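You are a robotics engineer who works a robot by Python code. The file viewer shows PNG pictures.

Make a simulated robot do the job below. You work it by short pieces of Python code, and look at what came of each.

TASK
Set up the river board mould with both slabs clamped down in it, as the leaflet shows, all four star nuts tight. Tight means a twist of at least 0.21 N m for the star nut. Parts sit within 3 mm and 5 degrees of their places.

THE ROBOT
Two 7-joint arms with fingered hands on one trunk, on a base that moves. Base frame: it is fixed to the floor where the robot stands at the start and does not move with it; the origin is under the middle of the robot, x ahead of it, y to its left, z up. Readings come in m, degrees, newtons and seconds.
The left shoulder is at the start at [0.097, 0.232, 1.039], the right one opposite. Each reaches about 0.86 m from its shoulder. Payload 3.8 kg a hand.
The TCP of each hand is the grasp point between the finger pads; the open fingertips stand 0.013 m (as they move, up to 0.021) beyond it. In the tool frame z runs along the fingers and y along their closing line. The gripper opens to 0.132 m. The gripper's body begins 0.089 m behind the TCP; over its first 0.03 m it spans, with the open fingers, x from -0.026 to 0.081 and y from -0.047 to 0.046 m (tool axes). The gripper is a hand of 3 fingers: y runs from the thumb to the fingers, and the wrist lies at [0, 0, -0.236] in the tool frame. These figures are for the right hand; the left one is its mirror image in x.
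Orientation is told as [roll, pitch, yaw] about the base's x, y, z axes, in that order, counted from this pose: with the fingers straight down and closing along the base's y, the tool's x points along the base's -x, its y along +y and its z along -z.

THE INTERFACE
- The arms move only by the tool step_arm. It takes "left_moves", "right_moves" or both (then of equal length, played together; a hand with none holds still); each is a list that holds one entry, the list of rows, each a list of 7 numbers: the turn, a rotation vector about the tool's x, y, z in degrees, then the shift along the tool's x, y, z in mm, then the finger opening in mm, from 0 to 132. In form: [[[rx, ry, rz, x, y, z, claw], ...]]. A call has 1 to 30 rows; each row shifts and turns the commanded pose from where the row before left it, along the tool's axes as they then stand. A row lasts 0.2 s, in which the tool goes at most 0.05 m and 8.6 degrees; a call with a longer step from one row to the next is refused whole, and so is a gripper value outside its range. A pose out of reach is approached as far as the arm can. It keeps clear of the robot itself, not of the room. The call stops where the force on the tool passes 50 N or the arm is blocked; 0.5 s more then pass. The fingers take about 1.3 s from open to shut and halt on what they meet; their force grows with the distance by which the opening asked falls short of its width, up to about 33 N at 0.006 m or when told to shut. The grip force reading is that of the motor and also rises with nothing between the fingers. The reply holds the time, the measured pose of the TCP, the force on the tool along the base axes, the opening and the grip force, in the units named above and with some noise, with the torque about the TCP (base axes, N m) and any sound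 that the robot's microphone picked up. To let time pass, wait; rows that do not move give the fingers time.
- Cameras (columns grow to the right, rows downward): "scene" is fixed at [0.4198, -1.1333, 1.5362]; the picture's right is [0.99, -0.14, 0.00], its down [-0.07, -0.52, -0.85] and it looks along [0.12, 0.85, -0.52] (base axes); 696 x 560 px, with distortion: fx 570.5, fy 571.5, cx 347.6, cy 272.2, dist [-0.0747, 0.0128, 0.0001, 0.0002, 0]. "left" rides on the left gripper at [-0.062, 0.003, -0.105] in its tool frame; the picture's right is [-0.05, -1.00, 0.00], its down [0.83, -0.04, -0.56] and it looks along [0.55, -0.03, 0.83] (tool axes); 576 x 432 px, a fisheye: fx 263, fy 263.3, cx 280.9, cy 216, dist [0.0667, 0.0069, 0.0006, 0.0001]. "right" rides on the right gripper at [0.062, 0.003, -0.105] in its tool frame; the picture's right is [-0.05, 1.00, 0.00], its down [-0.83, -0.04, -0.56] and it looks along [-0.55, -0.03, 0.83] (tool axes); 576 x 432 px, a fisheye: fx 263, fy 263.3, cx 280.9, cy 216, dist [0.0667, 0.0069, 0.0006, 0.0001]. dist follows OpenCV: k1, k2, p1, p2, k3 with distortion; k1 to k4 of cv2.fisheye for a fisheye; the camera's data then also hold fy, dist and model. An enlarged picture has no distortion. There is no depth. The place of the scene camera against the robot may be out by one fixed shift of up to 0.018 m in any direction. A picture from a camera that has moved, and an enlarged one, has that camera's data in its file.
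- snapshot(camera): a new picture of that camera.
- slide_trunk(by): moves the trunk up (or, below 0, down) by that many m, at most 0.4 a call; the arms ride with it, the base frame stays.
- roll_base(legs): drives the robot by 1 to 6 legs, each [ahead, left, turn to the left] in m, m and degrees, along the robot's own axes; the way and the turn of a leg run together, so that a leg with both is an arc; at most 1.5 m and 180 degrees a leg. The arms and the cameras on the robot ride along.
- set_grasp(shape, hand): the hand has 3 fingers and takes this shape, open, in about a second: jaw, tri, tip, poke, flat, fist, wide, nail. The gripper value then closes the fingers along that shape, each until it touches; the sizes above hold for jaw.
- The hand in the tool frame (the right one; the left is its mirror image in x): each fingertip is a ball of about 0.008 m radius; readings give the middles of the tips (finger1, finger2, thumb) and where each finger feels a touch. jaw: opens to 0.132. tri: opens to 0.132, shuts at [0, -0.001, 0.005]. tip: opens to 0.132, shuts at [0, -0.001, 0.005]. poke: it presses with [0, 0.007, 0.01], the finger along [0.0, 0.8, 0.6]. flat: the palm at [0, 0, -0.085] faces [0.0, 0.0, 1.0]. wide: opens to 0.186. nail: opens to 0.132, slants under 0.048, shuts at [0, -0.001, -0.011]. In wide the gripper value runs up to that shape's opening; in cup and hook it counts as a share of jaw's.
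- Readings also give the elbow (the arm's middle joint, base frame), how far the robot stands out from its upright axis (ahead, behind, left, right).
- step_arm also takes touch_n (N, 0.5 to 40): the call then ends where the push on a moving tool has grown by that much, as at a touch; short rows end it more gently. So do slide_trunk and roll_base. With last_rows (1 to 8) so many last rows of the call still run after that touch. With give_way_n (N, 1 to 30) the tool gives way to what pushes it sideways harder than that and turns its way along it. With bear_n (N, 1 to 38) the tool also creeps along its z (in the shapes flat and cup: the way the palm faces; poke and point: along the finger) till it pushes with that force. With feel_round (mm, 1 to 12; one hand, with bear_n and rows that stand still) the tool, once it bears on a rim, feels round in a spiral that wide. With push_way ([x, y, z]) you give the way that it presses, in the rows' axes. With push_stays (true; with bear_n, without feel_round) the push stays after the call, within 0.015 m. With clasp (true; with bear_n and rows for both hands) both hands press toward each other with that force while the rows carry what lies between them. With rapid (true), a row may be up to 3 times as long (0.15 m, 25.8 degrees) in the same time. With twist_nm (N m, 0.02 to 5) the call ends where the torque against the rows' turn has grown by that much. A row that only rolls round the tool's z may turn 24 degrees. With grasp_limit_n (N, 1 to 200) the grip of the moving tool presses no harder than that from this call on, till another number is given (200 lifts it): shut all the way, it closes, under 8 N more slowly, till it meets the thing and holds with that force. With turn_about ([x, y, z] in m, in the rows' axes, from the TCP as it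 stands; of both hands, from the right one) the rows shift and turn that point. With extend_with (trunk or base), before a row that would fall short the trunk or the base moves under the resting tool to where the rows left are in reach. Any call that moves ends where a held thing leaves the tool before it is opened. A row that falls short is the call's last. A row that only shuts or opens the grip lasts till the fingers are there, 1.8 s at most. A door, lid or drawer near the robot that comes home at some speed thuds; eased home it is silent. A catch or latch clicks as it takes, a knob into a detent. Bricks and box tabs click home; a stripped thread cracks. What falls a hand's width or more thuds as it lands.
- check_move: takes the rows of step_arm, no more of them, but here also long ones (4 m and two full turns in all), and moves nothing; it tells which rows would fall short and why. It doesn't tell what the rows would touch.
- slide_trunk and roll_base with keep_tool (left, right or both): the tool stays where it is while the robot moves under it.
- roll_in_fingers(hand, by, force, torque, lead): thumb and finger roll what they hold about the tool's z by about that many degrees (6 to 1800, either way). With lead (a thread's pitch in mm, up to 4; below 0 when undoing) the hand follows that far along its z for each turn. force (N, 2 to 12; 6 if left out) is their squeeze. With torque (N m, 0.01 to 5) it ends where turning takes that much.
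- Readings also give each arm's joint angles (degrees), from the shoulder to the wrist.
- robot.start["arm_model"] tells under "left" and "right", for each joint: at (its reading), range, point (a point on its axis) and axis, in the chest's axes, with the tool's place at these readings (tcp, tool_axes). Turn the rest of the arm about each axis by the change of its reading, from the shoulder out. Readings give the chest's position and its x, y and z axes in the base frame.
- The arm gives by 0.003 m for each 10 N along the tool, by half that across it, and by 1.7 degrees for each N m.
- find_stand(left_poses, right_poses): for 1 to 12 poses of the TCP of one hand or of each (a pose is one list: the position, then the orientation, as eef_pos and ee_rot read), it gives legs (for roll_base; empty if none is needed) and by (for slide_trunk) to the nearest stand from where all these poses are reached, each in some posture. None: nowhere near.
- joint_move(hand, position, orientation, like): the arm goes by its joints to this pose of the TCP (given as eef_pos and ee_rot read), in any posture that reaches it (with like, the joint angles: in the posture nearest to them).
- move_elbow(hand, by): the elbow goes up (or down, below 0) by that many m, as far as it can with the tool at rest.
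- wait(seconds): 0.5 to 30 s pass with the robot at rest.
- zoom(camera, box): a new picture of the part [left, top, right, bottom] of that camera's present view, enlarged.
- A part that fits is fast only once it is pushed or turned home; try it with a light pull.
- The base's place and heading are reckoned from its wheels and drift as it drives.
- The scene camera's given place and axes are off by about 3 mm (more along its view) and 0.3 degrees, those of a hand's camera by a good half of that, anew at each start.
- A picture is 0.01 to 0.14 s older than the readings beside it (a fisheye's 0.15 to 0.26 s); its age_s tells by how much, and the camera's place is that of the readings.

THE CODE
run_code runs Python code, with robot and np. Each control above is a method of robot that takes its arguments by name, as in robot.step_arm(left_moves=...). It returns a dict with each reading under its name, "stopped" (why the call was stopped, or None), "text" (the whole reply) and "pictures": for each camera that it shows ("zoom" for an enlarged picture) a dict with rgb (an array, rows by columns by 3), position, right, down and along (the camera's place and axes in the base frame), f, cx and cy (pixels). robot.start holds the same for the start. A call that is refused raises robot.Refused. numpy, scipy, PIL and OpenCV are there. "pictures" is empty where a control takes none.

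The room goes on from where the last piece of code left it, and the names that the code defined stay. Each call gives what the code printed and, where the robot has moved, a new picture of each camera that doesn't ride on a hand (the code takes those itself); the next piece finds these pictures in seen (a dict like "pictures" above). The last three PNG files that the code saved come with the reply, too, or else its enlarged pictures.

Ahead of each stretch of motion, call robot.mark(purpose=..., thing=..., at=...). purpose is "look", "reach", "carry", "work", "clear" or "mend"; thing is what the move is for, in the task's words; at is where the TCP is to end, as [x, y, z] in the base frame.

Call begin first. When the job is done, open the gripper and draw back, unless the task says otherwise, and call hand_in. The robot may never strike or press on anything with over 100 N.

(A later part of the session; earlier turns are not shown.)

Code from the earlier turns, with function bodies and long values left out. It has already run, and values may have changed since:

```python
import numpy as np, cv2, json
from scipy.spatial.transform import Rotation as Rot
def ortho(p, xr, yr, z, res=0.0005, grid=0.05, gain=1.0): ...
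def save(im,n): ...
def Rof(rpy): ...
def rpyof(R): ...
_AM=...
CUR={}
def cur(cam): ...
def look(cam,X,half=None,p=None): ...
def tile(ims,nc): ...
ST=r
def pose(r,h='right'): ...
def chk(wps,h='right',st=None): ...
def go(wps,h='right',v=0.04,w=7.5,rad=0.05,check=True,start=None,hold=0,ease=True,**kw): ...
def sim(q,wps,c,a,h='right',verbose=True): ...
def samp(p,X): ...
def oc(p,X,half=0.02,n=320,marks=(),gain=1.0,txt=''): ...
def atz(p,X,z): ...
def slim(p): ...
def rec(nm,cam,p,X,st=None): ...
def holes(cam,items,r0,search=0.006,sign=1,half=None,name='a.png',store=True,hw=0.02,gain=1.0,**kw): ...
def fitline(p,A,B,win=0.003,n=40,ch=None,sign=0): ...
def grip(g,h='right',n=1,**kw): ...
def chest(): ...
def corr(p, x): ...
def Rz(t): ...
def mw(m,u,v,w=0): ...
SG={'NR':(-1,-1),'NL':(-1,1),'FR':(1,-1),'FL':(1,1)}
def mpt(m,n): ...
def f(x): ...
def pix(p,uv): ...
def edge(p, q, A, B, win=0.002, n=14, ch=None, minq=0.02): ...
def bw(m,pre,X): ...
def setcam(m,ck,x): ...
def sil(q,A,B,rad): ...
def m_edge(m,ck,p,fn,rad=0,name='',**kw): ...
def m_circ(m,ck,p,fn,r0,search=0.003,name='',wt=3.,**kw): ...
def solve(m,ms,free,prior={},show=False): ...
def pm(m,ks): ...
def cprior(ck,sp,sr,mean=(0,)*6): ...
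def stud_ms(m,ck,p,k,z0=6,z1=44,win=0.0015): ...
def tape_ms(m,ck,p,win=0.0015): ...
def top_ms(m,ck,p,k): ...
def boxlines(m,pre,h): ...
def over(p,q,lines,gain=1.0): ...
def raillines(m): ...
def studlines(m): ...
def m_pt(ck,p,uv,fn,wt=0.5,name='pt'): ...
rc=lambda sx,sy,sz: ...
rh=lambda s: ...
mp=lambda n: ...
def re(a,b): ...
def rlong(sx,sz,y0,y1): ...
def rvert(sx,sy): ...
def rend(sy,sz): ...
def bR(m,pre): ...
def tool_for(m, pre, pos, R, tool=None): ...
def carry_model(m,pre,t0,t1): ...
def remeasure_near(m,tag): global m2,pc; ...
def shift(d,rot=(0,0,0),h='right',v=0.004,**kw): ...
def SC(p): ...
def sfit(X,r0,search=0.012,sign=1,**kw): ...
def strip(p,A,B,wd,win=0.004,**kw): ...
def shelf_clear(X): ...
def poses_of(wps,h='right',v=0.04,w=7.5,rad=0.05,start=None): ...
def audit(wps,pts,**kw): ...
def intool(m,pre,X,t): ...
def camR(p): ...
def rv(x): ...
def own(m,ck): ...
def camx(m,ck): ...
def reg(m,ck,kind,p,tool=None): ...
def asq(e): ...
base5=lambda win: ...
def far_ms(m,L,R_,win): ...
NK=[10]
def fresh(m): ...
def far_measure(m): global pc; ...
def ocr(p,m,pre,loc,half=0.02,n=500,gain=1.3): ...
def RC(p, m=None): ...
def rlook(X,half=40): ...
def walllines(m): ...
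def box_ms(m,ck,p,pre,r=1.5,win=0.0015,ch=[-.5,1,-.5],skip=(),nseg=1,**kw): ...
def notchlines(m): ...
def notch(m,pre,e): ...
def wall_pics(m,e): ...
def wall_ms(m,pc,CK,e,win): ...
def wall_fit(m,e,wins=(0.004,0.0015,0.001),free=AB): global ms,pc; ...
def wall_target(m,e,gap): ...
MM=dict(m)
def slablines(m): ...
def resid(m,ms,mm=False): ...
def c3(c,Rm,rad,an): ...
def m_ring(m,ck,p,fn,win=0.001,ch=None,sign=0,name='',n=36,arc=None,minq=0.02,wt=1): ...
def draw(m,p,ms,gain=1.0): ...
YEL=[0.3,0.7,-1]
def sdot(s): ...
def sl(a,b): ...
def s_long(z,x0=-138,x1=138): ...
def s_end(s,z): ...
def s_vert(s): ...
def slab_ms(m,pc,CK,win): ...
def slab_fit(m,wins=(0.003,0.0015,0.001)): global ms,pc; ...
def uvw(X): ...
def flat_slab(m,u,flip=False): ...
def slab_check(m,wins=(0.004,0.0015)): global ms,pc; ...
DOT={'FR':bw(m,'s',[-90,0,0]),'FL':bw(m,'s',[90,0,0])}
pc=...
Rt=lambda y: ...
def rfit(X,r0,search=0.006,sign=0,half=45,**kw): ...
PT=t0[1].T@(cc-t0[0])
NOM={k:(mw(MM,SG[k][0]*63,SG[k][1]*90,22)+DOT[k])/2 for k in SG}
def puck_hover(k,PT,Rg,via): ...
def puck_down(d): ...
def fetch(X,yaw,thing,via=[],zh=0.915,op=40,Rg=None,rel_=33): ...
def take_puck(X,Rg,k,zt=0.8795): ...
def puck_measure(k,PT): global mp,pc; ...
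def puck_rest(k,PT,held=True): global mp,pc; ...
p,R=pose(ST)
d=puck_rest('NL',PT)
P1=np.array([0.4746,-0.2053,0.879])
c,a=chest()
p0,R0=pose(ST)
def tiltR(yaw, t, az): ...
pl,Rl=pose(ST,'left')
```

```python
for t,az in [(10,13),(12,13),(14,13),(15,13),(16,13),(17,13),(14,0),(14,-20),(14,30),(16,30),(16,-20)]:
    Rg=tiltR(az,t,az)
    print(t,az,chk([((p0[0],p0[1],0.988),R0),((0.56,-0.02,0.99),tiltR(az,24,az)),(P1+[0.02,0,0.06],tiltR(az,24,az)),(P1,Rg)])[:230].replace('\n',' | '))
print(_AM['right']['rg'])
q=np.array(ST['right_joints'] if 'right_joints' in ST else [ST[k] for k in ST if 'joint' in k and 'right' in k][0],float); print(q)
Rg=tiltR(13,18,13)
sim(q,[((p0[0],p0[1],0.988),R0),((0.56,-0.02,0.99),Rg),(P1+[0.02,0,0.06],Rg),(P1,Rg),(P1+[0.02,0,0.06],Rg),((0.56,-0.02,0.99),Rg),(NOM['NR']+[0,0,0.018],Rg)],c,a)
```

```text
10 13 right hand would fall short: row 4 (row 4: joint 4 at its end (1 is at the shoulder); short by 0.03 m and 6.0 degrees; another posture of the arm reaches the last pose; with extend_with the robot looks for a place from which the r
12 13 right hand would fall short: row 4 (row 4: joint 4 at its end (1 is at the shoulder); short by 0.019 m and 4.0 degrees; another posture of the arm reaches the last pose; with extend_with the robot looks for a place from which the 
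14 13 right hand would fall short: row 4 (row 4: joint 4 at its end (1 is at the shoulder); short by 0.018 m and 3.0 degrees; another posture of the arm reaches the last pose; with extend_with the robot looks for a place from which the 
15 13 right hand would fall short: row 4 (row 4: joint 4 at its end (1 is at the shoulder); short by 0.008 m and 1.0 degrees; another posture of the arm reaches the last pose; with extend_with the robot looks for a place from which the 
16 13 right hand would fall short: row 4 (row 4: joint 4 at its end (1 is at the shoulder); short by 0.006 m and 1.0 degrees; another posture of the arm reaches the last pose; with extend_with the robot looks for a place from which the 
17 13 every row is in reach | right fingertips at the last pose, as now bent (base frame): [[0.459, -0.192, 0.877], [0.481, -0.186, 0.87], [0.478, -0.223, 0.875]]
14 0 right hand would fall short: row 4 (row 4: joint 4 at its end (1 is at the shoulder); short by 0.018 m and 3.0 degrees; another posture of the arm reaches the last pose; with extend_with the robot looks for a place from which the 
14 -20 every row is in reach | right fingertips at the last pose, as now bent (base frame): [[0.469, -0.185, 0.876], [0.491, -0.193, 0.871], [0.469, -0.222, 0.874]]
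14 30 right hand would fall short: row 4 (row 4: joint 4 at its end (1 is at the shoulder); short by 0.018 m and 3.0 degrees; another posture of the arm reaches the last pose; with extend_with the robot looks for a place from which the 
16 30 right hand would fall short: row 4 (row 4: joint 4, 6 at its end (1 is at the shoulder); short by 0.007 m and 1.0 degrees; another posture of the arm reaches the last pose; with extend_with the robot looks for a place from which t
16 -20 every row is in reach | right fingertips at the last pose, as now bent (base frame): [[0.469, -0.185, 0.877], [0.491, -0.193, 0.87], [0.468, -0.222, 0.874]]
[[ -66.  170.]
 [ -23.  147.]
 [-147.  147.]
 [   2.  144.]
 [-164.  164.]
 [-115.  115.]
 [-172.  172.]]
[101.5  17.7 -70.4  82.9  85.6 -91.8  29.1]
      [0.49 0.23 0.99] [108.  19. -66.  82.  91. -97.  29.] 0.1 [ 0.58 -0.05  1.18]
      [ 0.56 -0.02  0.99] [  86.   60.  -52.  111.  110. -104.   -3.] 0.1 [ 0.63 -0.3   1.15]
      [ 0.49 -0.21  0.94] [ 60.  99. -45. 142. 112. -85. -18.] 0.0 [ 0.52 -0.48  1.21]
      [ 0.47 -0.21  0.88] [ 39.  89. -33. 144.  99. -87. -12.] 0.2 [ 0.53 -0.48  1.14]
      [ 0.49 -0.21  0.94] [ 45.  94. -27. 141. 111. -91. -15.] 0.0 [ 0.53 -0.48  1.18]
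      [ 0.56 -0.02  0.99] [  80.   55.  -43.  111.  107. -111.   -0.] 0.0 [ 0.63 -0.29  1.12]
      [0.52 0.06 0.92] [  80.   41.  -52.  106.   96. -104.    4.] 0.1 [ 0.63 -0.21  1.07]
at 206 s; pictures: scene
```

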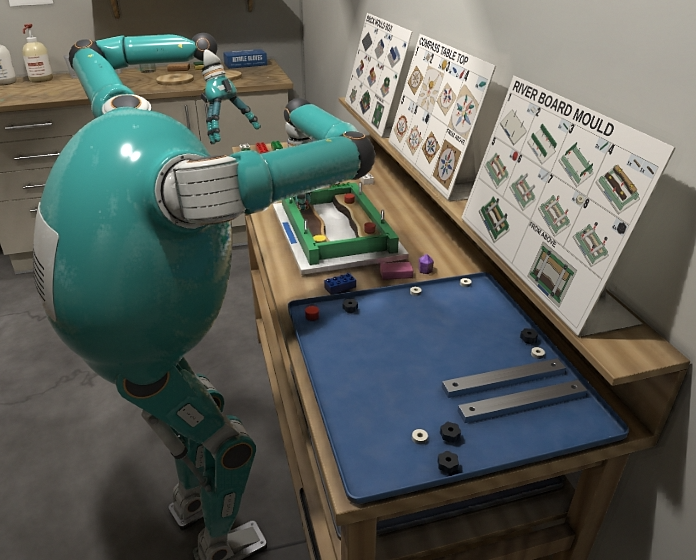

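```python
for t,az in [(8,-20),(10,-20),(12,-20),(13,-20),(10,-35),(12,-35),(14,-35),(16,-35),(12,-50),(16,-50),(13,-10),(15,-10)]:
    Rg=tiltR(az,t,az)
    print(t,az,chk([((p0[0],p0[1],0.988),R0),((0.56,-0.02,0.99),tiltR(az,14,az)),(P1+[0.02,-0.01,0.06],tiltR(az,20,az)),(P1,Rg)])[:150].replace('\n',' | '))
cur('scene'); pz=SC(look('scene',(0.51,-0.2,0.875),50))
save(ortho(pz,(0.40,0.62),(-0.30,-0.10),0.875,res=0.0003,grid=0.025,gain=1.3),'b.png')
```

```text
8 -20 right hand would fall short: row 4 (row 4: joint 4 at its end (1 is at the shoulder); short by 0.028 m and 5.0 degrees; the last pose is in reach with
10 -20 right hand would fall short: row 4 (row 4: joint 1, 4 at its end (1 is at the shoulder); short by 0.008 m and 1.0 degrees; the last pose is in reach w
12 -20 every row is in reach | right fingertips at the last pose, as now bent (base frame): [[0.469, -0.185, 0.876], [0.492, -0.193, 0.871], [0.469, -0.222, 0.
13 -20 every row is in reach | right fingertips at the last pose, as now bent (base frame): [[0.469, -0.185, 0.876], [0.491, -0.193, 0.871], [0.469, -0.222, 0.
10 -35 right hand would fall short: row 4 (row 4: joint 1, 4 at its end (1 is at the shoulder); short by 0.019 m and 3.0 degrees; the last pose is in reach w
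12 -35 right hand would fall short: row 4 (row 4: joint 1, 4 at its end (1 is at the shoulder); short by 0.011 m and 1.0 degrees; the last pose is in reach w
14 -35 every row is in reach | right fingertips at the last pose, as now bent (base frame): [[0.475, -0.184, 0.877], [0.494, -0.197, 0.871], [0.465, -0.22, 0.8
16 -35 every row is in reach | right fingertips at the last pose, as now bent (base frame): [[0.475, -0.184, 0.877], [0.494, -0.197, 0.87], [0.465, -0.22, 0.87
12 -50 right hand would fall short: row 4 (row 4: joint 1, 4 at its end (1 is at the shoulder); short by 0.03 m and 4.0 degrees; the last pose is in reach wi
16 -50 right hand would fall short: row 4 (row 4: joint 1, 4 at its end (1 is at the shoulder); short by 0.014 m and 1.0 degrees; the last pose is in reach w
13 -10 right hand would fall short: row 4 (row 4: joint 4 at its end (1 is at the shoulder); short by 0.021 m and 2.0 degrees; another posture of the arm rea
15 -10 right hand would fall short: row 4 (row 4: joint 4 at its end (1 is at the shoulder); short by 0.011 m and 1.0 degrees; another posture of the arm rea
at 206 s; pictures: scene, b.png
```

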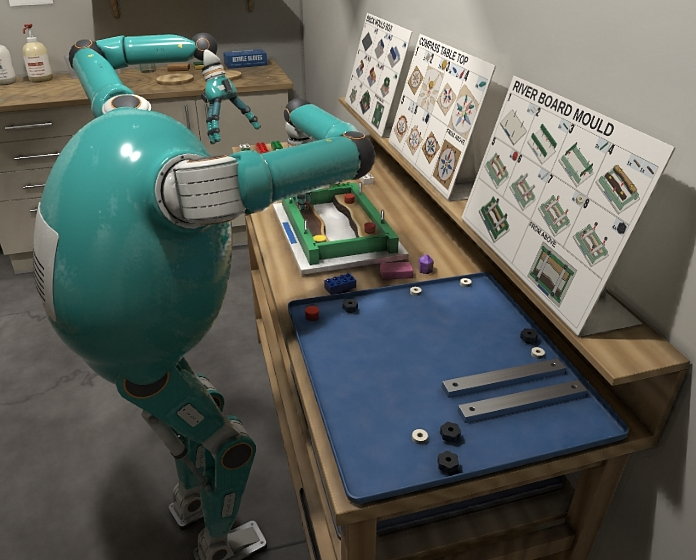

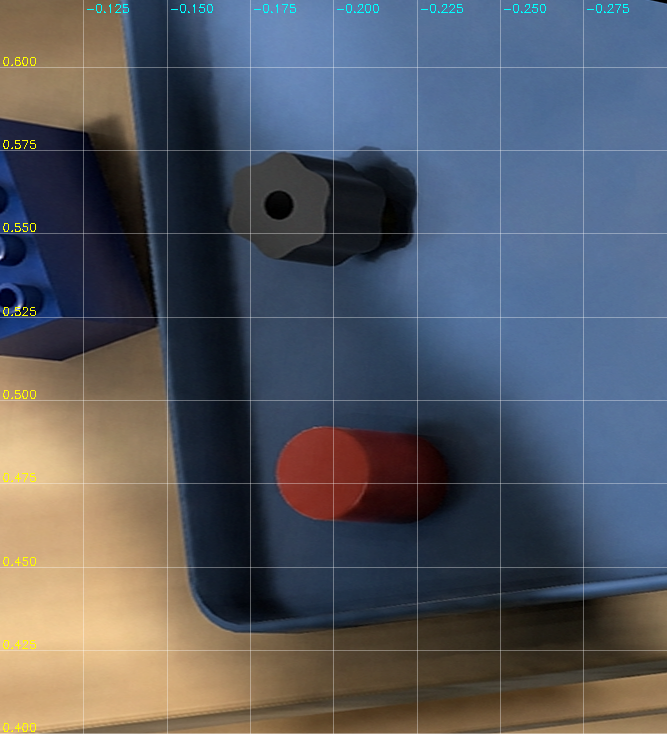

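```python
Rg=tiltR(10,19,10); P1=np.array([0.4746,-0.2053,0.881])
robot.mark(purpose='clear',thing='red puck',at=[float(p0[0]),float(p0[1]),0.98]); grip(33); p,R=pose(ST)
robot.mark(purpose='reach',thing='red puck',at=[0.476,-0.206,0.88])
hv=P1-Rg[:,2]*0.036
r=go([((p[0],p[1],0.988),R,33),((0.55,0.0,0.99),tiltR(5,8,5),40),(hv-Rg[:,2]*0.04,Rg,40),(hv,Rg,40)],v=0.04,rad=[0.02,0.08,0.025],hold=2)
if r:
    cur('right'); p,cc,rr,e=rfit(P1,0.0135); print(cc,rr,e)
    save(tile([oc(p,cc,0.03,400,[cc]),RC(CUR['right'])['rgb']],2),'a.png')
```

```text
t 206.7 pos [0.4935 0.2346 0.9183] rot [0.5, 0.2, -6.9] F [0.2, 0.1, -0.5] M [0.0, 0.01, 0.0] w 0.0331 gf 0.2 q [101.5, 17.7, -70.4, 82.9, 85.5, -91.8, 29.1] stopped: None
   > right joints allow a turn about the tool's z of: [140.0, -200.0]
   tips [[0.0123, 0.0249, 0.006], [-0.0112, 0.0247, 0.0055], [0.0, -0.0265, 0.0031]]
t 210.4 pos [ 0.4847 -0.2033  0.9153] rot [0.3, 19.1, 10.4] F [0.6, 0.1, -0.3] M [-0.02, -0.03, 0.0] w 0.0385 gf 0.0 q [57.9, 98.5, -48.7, 142.3, 108.8, -81.3, -15.0] stopped: None
   > right joints allow a turn about the tool's z of: [180.0, -160.0]
[ 0.4746 -0.203   0.881 ] 0.013797818918481832 0.030338194617664415
at 210 s; pictures: scene, a.png
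```

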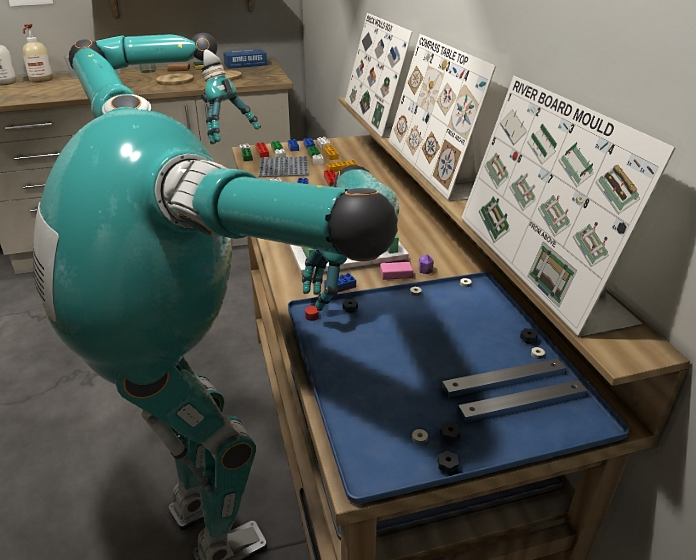

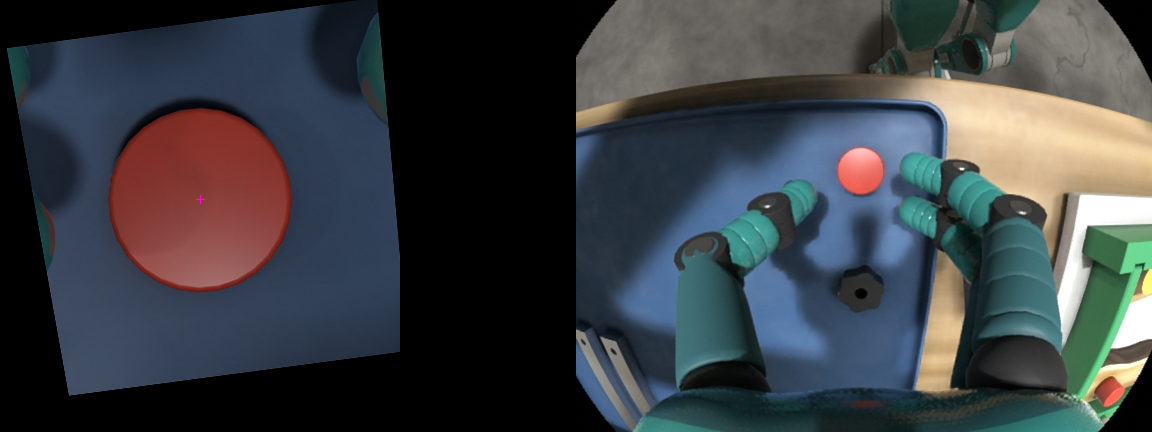

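```python
rc_=RC(CUR['right']); PN1=look('right',(0.554,-0.192,0.875),35,rc_); PN1t=pose(ST)
Rg=tiltR(10,18.5,10)
g=np.r_[cc[:2],0.8757]-Rg@[0,0.001,0.005]
r=go([(g-Rg[:,2]*0.014,Rg,39),(g,Rg,38)],v=0.007,rad=0.004,touch_n=3)
if r:
    r=grip(0,n=1,grasp_limit_n=14)
    cur('right'); p,c2,rr,e=rfit(cc,0.0135); print(c2,rr,e)
    t0=pose(ST); PT4=t0[1].T@(c2-t0[0]); print(PT4)
    save(tile([p['rgb'],PN1['rgb']],2),'a.png')
```

```text
t 212.7 pos [ 0.4774 -0.2058  0.8824] rot [0.2, 18.7, 9.5] F [0.4, 0.6, 1.9] M [0.09, -0.02, 0.01] w 0.0384 gf 0.1 q [54.0, 95.9, -51.4, 143.3, 101.4, -78.2, -12.5] stopped: stopped in row 7 (right hand): the force on the tool changed by as much as was asked; the commanded pose now lies on the row's line, as far along as the tool got
   > right_touch: [-, [-0.0161, 0.0267, 0.0141], -]
   > right joints allow a turn about the tool's z of: [180.0, -160.0]
   > stopped in row 7 (right hand): the force on the tool changed by as much as was asked; the commanded pose now lies on the row's line, as far along as the tool got
t 214.0 pos [ 0.4776 -0.2057  0.8825] rot [0.1, 18.6, 9.6] F [0.1, 0.6, 0.6] M [0.03, -0.04, -0.03] w 0.0197 gf 14.3 q [54.0, 95.9, -51.4, 143.2, 101.4, -78.3, -12.5] stopped: None
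   > right_touch: [[0.0087, 0.013, 0.0047], [-0.0103, 0.013, 0.008], [0.0001, -0.0133, 0.004]]
   > right joints allow a turn about the tool's z of: [180.0, -160.0]
   tips [[0.0124, 0.0162, 0.0067], [-0.0117, 0.0164, 0.0051], [-0.0001, -0.0183, 0.004]]
[ 0.4755 -0.2057  0.881 ] 0.013490838028212541 0.0810172805385184
[0.0015 0.0004 0.0021]
at 214 s; pictures: scene, a.png
```

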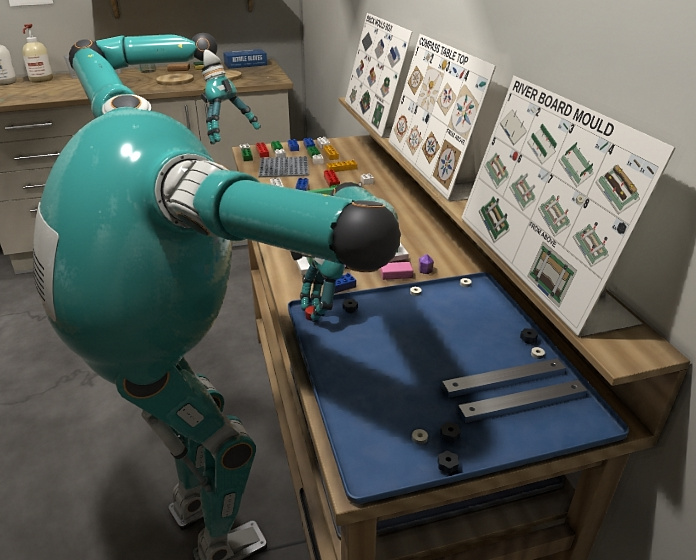

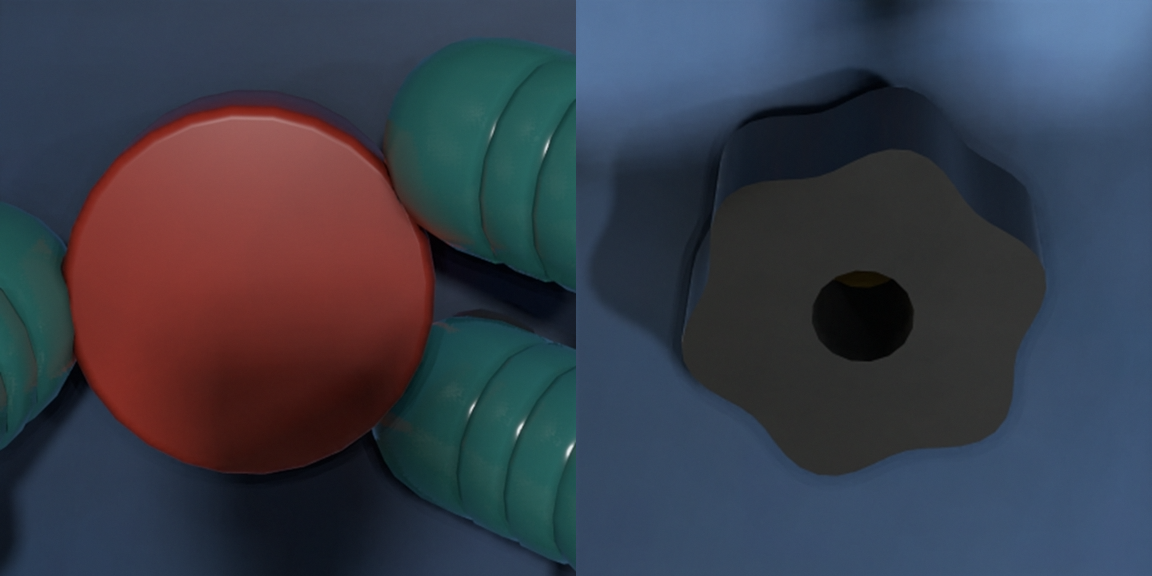

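```python
robot.mark(purpose='carry',thing='red puck',at=[float(x) for x in DOT['NR']+[0,0,0.017]])
p,R=pose(ST); PT4=np.array([0.0025,0.0004,-0.0008])
Rg=Rz(-7-9.6)@R if np.shape(Rz(1))==(3,3) else None
tp=NOM['NR']+[0,0,0.018+0.023]-Rg@PT4
r=go([(p+[0.012,0.002,0.04],R),((0.55,-0.10,0.985),tiltR(0,15,0)),(np.r_[tp[:2]+[0.012,0],0.985],Rg),(tp,Rg)],v=0.035,rad=[0.02,0.05,0.02],hold=2)
if r: d=puck_measure('NR',PT4)
```

```text
t 217.2 pos [0.5242 0.0576 0.9424] rot [-0.1, 18.7, -6.9] F [0.3, -0.1, 0.0] M [0.01, -0.02, 0.02] w 0.0196 gf 10.0 q [84.8, 49.1, -57.4, 109.3, 102.3, -93.0, 21.6] stopped: None
   > right_touch: [[0.0081, 0.0129, 0.0058], [-0.0074, 0.0122, 0.0064], [-0.0002, -0.0128, 0.0047]]
   > right joints allow a turn about the tool's z of: [150.0, -190.0]
px=522.16(0.15)  py=59.17(0.14)  pz=942.52(0.17)  prx=8.48(0.66)  pry=-6.83(0.71)
L37.x=-0.10(0.43)  L37.y=0.16(0.47)  L37.z=0.06(0.43)  L37.a=0.03(0.05)  L37.b=-0.01(0.07)  L37.c=0.01(0.05)  R37.x=0.91(0.08)  R37.y=0.35(0.10)  R37.z=-1.35(0.49)  R37.a=-0.03(0.11)  R37.b=-0.00(0.10)  R37.c=-0.03(0.11)
foot to go (mm) [ -3.8139  -3.7405 -22.8287] top [ -1.6958  -1.086  -22.5054]
at 217 s; pictures: scene, a.png
```

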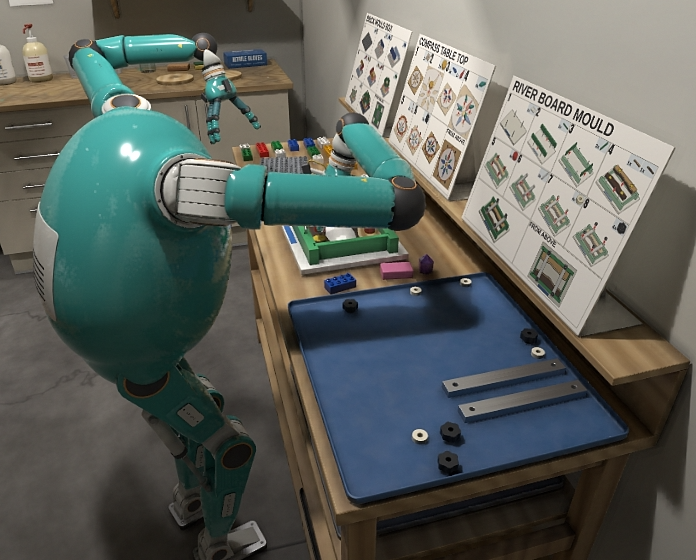

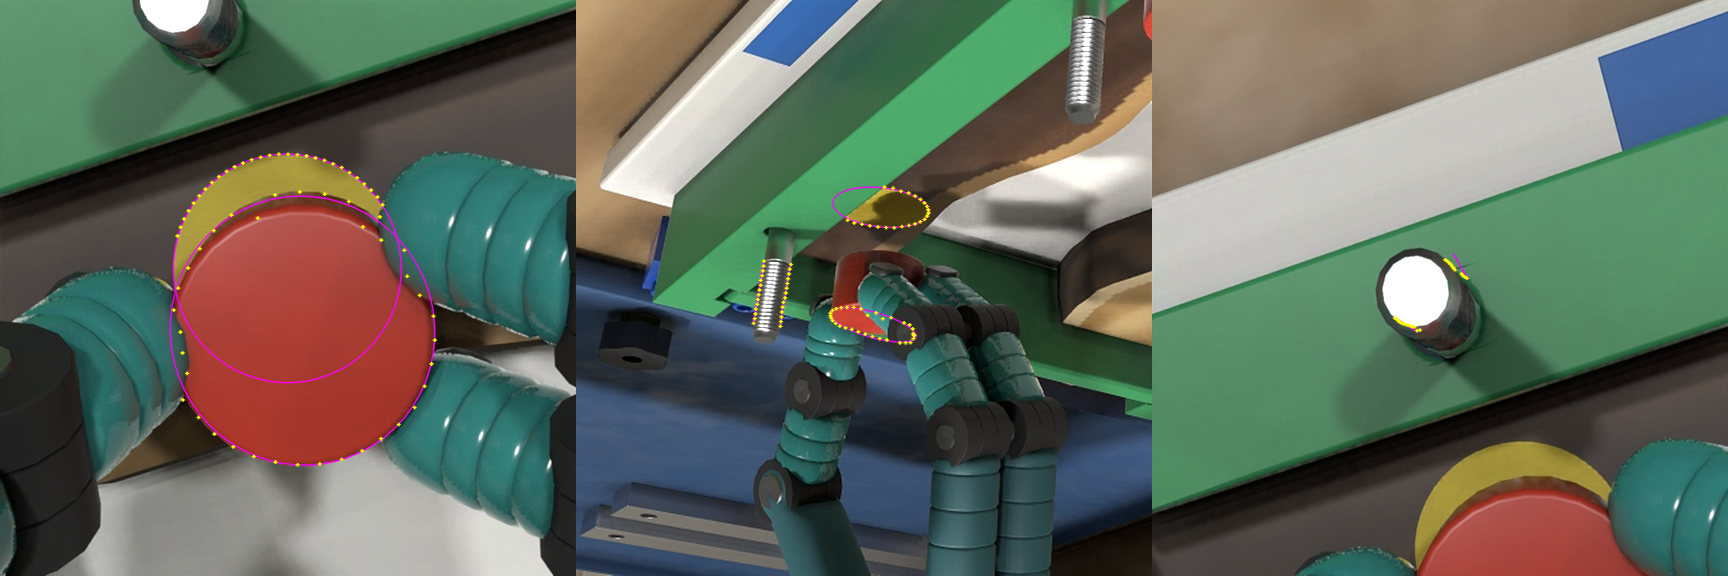

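```python
p,R=pose(ST); dd=np.array([-0.0023,-0.0017,-0.0228])
r=go([(p+[dd[0],dd[1],dd[2]*0.35],R),(p+[dd[0],dd[1],dd[2]-0.002],R)],v=0.004,rad=0.003,touch_n=5,hold=1)
d=puck_measure('NR',PT4)
```

```text
t 219.3 pos [0.5213 0.057  0.9204] rot [0.0, 18.6, -6.9] F [0.0, -0.3, 0.2] M [0.01, -0.04, -0.02] w 0.0194 gf 12.5 q [82.7, 48.8, -58.5, 109.8, 99.9, -91.5, 21.0] stopped: stopped in row 8 (right hand): the force on the tool changed by as much as was asked; the commanded pose now lies on the row's line, as far along as the tool got
   > right_touch: [[0.0079, 0.012, 0.0049], [-0.0084, 0.0121, 0.0059], [-0.0003, -0.0131, 0.0044]]
   > right joints allow a turn about the tool's z of: [150.0, -190.0]
   > stopped in row 8 (right hand): the force on the tool changed by as much as was asked; the commanded pose now lies on the row's line, as far along as the tool got
px=521.78(0.12)  py=57.82(0.12)  pz=919.38(0.17)  prx=-4.92(0.71)  pry=0.89(0.85)
L38.x=-0.11(0.43)  L38.y=0.12(0.47)  L38.z=-0.11(0.43)  L38.a=0.04(0.05)  L38.b=0.01(0.07)  L38.c=0.00(0.05)  R38.x=1.90(0.06)  R38.y=-0.55(0.08)  R38.z=0.36(0.49)  R38.a=-0.03(0.11)  R38.b=0.07(0.11)  R38.c=-0.02(0.11)
foot to go (mm) [-1.0366  1.8104  0.5661] top [-1.3147  0.2678  0.6345]
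at 219 s; pictures: scene, a.png
```

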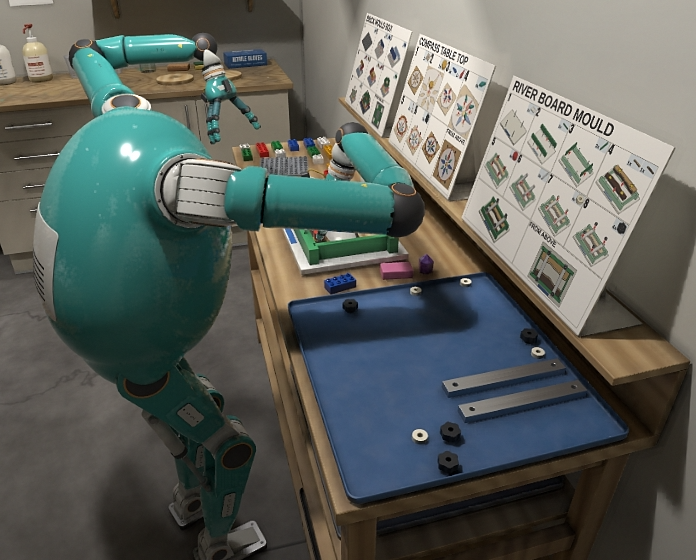

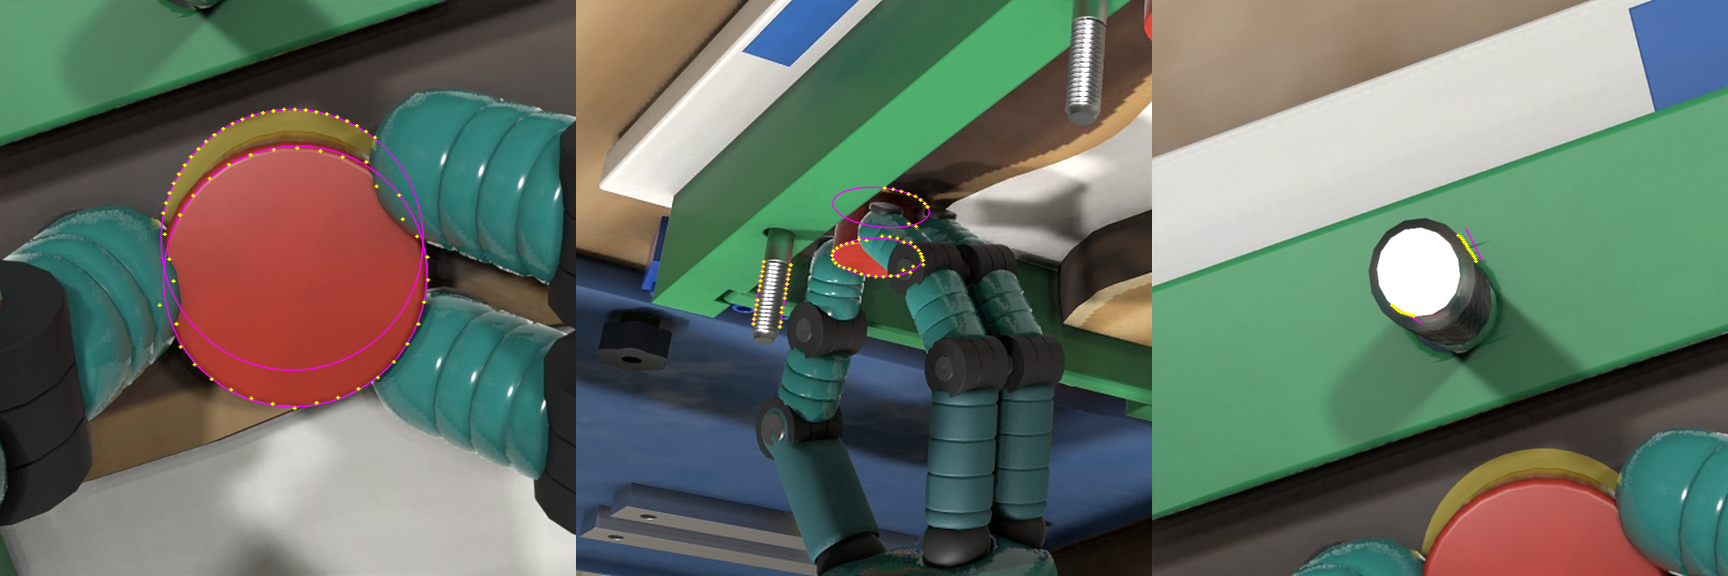

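```python
print(uvw(DOT['NR']),uvw(NOM['NR']))
p,R=pose(ST)
r=go([(p+[-0.0012,0.0004,0.0],R)],v=0.002,hold=2)
d=puck_measure('NR',PT4); print(uvw(bw(mp,'p',[0,0,0])),uvw(bw(mp,'p',[0,0,-18])))
```

```text
[-63.2396 -91.36    22.    ] [-63.1198 -90.68    22.    ]
t 219.9 pos [0.521  0.0559 0.9218] rot [-0.1, 18.6, -6.9] F [0.5, -0.6, 0.9] M [0.05, 0.01, 0.04] w 0.0194 gf 9.4 q [82.7, 48.8, -58.5, 110.1, 99.9, -91.5, 21.4] stopped: None
   > right_touch: [[0.0079, 0.0132, 0.0046], [-0.0089, 0.0117, 0.0055], [0.0001, -0.013, 0.0032]]
   > right joints allow a turn about the tool's z of: [150.0, -190.0]
px=520.48(0.12)  py=56.91(0.13)  pz=921.20(0.20)  prx=5.08(0.70)  pry=-4.71(0.89)
L39.x=0.74(0.43)  L39.y=0.30(0.47)  L39.z=0.11(0.44)  L39.a=-0.00(0.05)  L39.b=-0.07(0.07)  L39.c=0.17(0.05)  R39.x=0.80(0.06)  R39.y=-0.15(0.09)  R39.z=1.38(0.51)  R39.a=-0.02(0.11)  R39.b=0.11(0.11)  R39.c=-0.00(0.11)
foot to go (mm) [-1.4878 -0.4179 -1.3196] top [-0.0143  1.1745 -1.1884]
[-63.2683 -91.8452  41.1884] [-61.5885 -90.4721  23.3196]
at 220 s; pictures: scene, a.png
```

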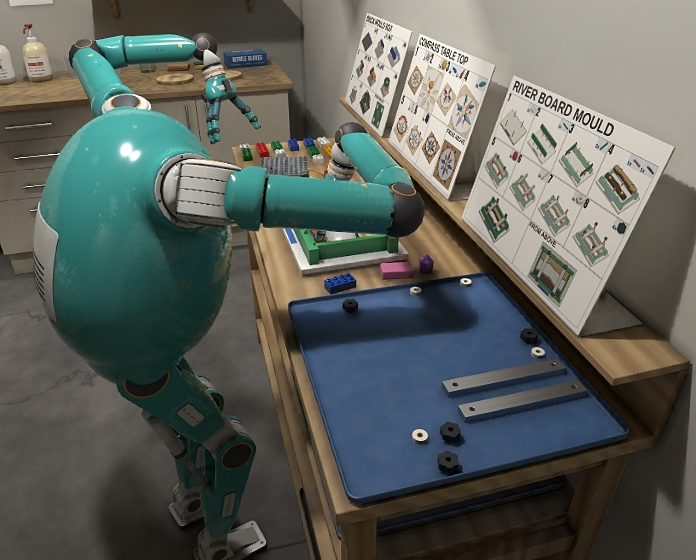

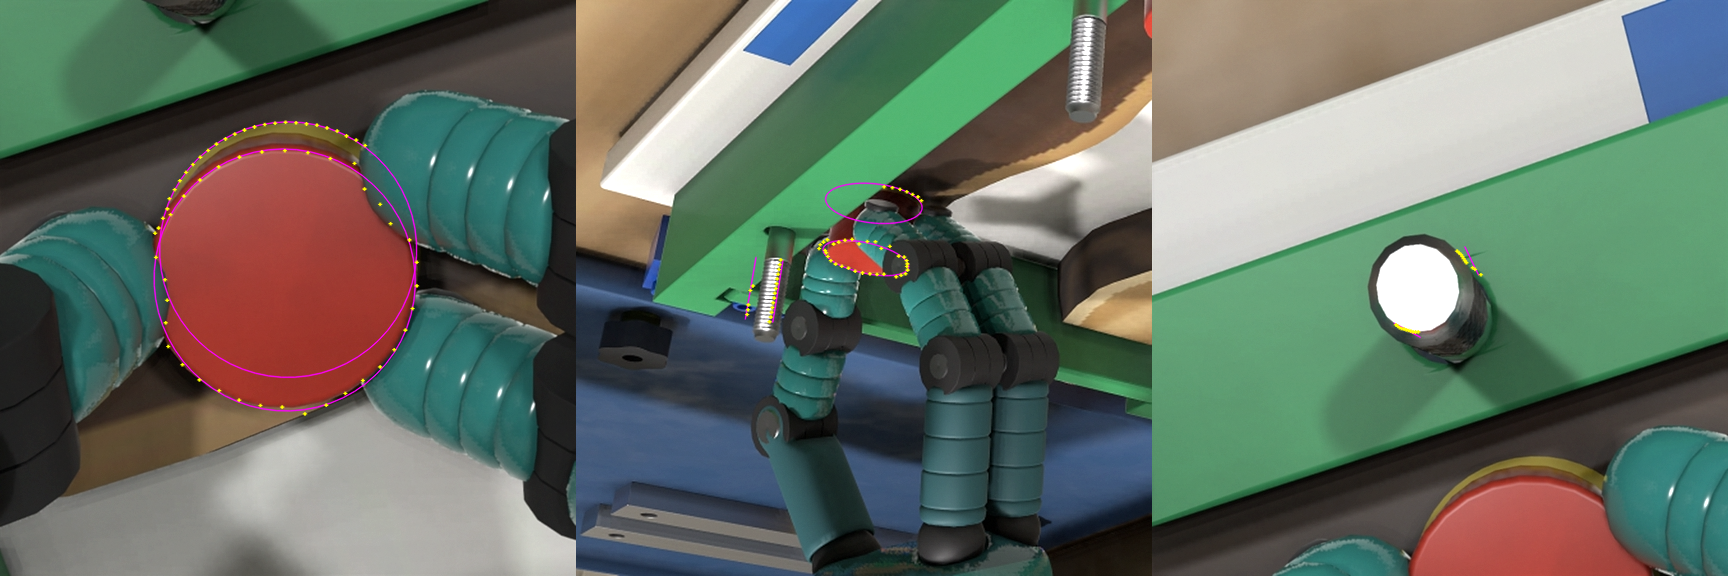

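```python
p,R=pose(ST)
robot.mark(purpose='clear',thing='red puck',at=[float(p[0]),float(p[1]),0.98]); grip(33)
def puck_free(k):
    global mp,pc
    cur('right'); m=dict(MM); L,R_,prr=fresh(m); prr.update(cprior(R_,1.5,.15)); rc_=RC(CUR['right'])
    pc={'R':look('right',DOT[k]+[0,0,0.02],62,rc_),'L':look('left',DOT[k]+[0,0,0.025],42),'R2':look('right',mpt(m,'s'+k),50,rc_)}
    o=NOM[k]*1000; m.update(px=o[0],py=o[1],pz=920.,pyaw=0.,prx=0.,pry=0.)
    top=lambda m:(bw(m,'p',[0,0,-0.3]),bR(m,'p'),0.0137); tip=lambda m:(mpt(m,'s'+k),np.eye(3),0.0029); dot=lambda m:(DOT[k],np.eye(3),0.0154)
    az=np.degrees(np.arctan2(*(rc_['position']-DOT[k])[[1,0]]))
    for win in(0.003,0.002,0.001):
        ms=m_ring(m,R_,pc['R'],top,win,None,0,'top')+m_ring(m,R_,pc['R'],dot,win,YEL,-1,'dot',arc=(az-70,az+70),minq=0.03)
        if win<0.0025: ms+=m_ring(m,R_,pc['R2'],tip,win,None,-1,'tip')+m_ring(m,L,pc['L'],top,0.001,None,0,'top')+stud_ms(m,L,pc['L'],k,50,70,0.001)
        m=solve(m,ms,[],{**prr,'px':(o[0],3),'py':(o[1],3),'pz':(920,0.15)})
    pm(m,['px','py','pz']); pm(m,prr); print('uv',uvw(bw(m,'p',[0,0,0]))); mp=m
    save(tile([draw(m,p,ms,1.2) for p in pc.values()],3),'a.png')
puck_free('NR')
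```

```text
t 221.2 pos [0.521  0.0559 0.922 ] rot [0.0, 18.6, -6.9] F [0.5, -0.2, -0.1] M [-0.02, -0.03, 0.01] w 0.0332 gf 0.0 q [82.7, 48.8, -58.5, 110.1, 99.9, -91.5, 21.4] stopped: None
   > right_touch: [-, [-0.0163, 0.0242, 0.0138], -]
   > right joints allow a turn about the tool's z of: [150.0, -190.0]
   tips [[0.0118, 0.025, 0.0052], [-0.0124, 0.0242, 0.0049], [0.0, -0.0257, 0.0037]]
px=519.46(0.12)  py=56.97(0.11)  pz=920.01(0.15)
L40.x=-0.08(0.43)  L40.y=0.02(0.47)  L40.z=-0.07(0.43)  L40.a=0.03(0.05)  L40.b=0.01(0.07)  L40.c=-0.00(0.05)  R40.x=0.12(0.05)  R40.y=0.34(0.07)  R40.z=-0.27(0.40)  R40.a=-0.29(0.11)  R40.b=-0.56(0.10)  R40.c=-0.22(0.14)
uv [-64.2669 -91.6414  40.002 ]
at 221 s; pictures: scene, a.png
```

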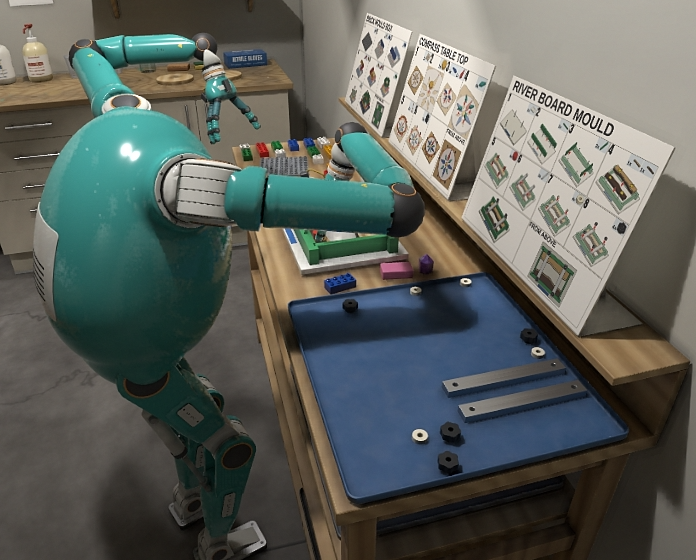

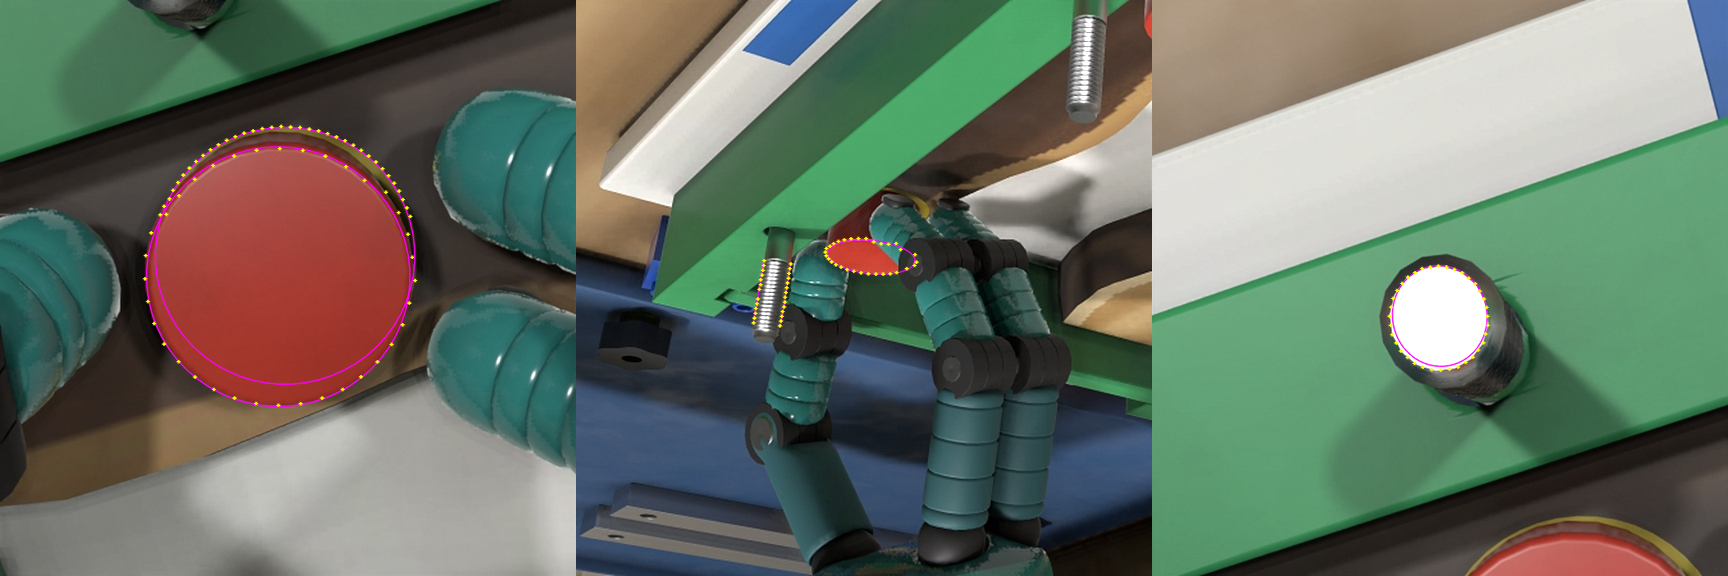

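```python
cur('scene')
SB={k:look('scene',X,26) for k,X in dict(a=(0.70,-0.48,0.877),b=(0.89,-0.46,0.877)).items()}
SB['c']=look('scene',(0.795,-0.47,0.877),80)
m=dict(MM)
for pre,(x,y,yw) in dict(E=(792.5,-441.5,6.8),F=(803,-501.5,6.8)).items():
    m.update({pre+'x':x,pre+'y':y,pre+'z':877.,pre+'yaw':yw,pre+'rx':0.,pre+'ry':0.,pre+'L':226.,pre+'W':27.,pre+'H':14.})
m['hr']=4.9; m['hs']=190.
def hole(pre,s,z=0): return lambda m:(bw(m,pre,[s*m['hs']/2,0,z]),bR(m,pre),m['hr']/1000)
for win in (0.003,0.0015,0.001):
    ms=[]
    for pre in 'EF':
        for k,p in SB.items():
            if k!='c': ms+=m_ring(m,'S',p,hole(pre,-1 if k=='a' else 1),win,None,0,'h')
            ms+=box_ms(m,'S',p,pre,0.5,win,None)
    m=solve(m,ms,[p_+k for p_ in 'EF' for k in ['x','y','z','yaw','L','W','H']]+['hr'])
pm(m,[p_+k for p_ in 'EF' for k in ['x','y','z','yaw','L','W','H']]+['hr'])
save(tile([draw(m,p,ms,1.2) for p in SB.values()],3),'a.png'); MB=m
```

```text
Ex=792.58(0.35)  Ey=-443.06(0.65)  Ez=877.80(0.62)  Eyaw=6.83(0.04)  EL=226.11(0.26)  EW=27.92(0.20)  EH=13.90(0.17)  Fx=802.38(0.34)  Fy=-502.54(0.57)  Fz=877.53(0.59)  Fyaw=6.77(0.04)  FL=226.09(0.25)  FW=27.92(0.19)  FH=13.91(0.18)  hr=4.98(0.04)
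at 221 s; pictures: none, as the robot has not moved
```

```python
p,R=pose(ST); Rg=Rof([0,0,6.8])
robot.mark(purpose='reach',thing='steel bar',at=[0.799,-0.503,0.877])
r=go([((p[0]+0.012,p[1],0.985),R,33),((0.62,-0.2,0.99),Rg,42),((0.75,-0.48,0.945),Rg,42),((0.792,-0.5035,0.915),Rg,42)],v=0.045,rad=[0.02,0.08,0.04],hold=2)
BK=['x','y','z','yaw']
def bar_tray(pre,m0):
    global pb
    m=dict(m0); m.update({pre+'L':226.,pre+'W':28.,pre+'H':14.,'hr':5.0}); NK[0]+=1; R_='R%d'%NK[0]; reg(m,R_,'right',cur('right')); rc_=RC(CUR['right'])
    pb={}
    for k,(x,h) in dict(n=(-85,60),c=(-20,75),f=(95,45)).items(): pb[k]=look('right',bw(m,pre,[x,0,0]),h,rc_)
    for win in (0.006,0.002,0.001):
        ms=m_ring(m,R_,pb['n'],hole(pre,-1),min(win,0.004),None,0,'hn')+m_ring(m,R_,pb['f'],hole(pre,1),min(win,0.004),None,0,'hf')
        for p in pb.values(): ms+=box_ms(m,R_,p,pre,0.3,win,None)
        m=solve(m,ms,[pre+k for k in BK],{pre+'rx':(0,0.3),pre+'ry':(0,0.3)})
    pm(m,[pre+k for k in BK+['rx','ry']])
    save(tile([draw(m,p,ms,1.0) for p in pb.values()]+[CUR['right']['rgb']],2),'b.png'); return m
if r: mb=bar_tray('F',MB)
```

```text
t 225.1 pos [ 0.7904 -0.5007  0.9178] rot [-0.3, -0.2, 6.8] F [-0.7, -0.7, 0.6] M [-0.03, 0.0, 0.01] w 0.0404 gf 0.1 q [51.0, 105.7, -59.2, 69.6, 113.6, -73.6, -91.8] stopped: None
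   > right joints allow a turn about the tool's z of: [260.0, -80.0]
Fx=800.27(0.11)  Fy=-502.91(0.04)  Fz=877.55(0.23)  Fyaw=6.63(0.03)  Frx=-0.01(0.28)  Fry=-0.19(0.17)
at 225 s; pictures: scene, b.png
```

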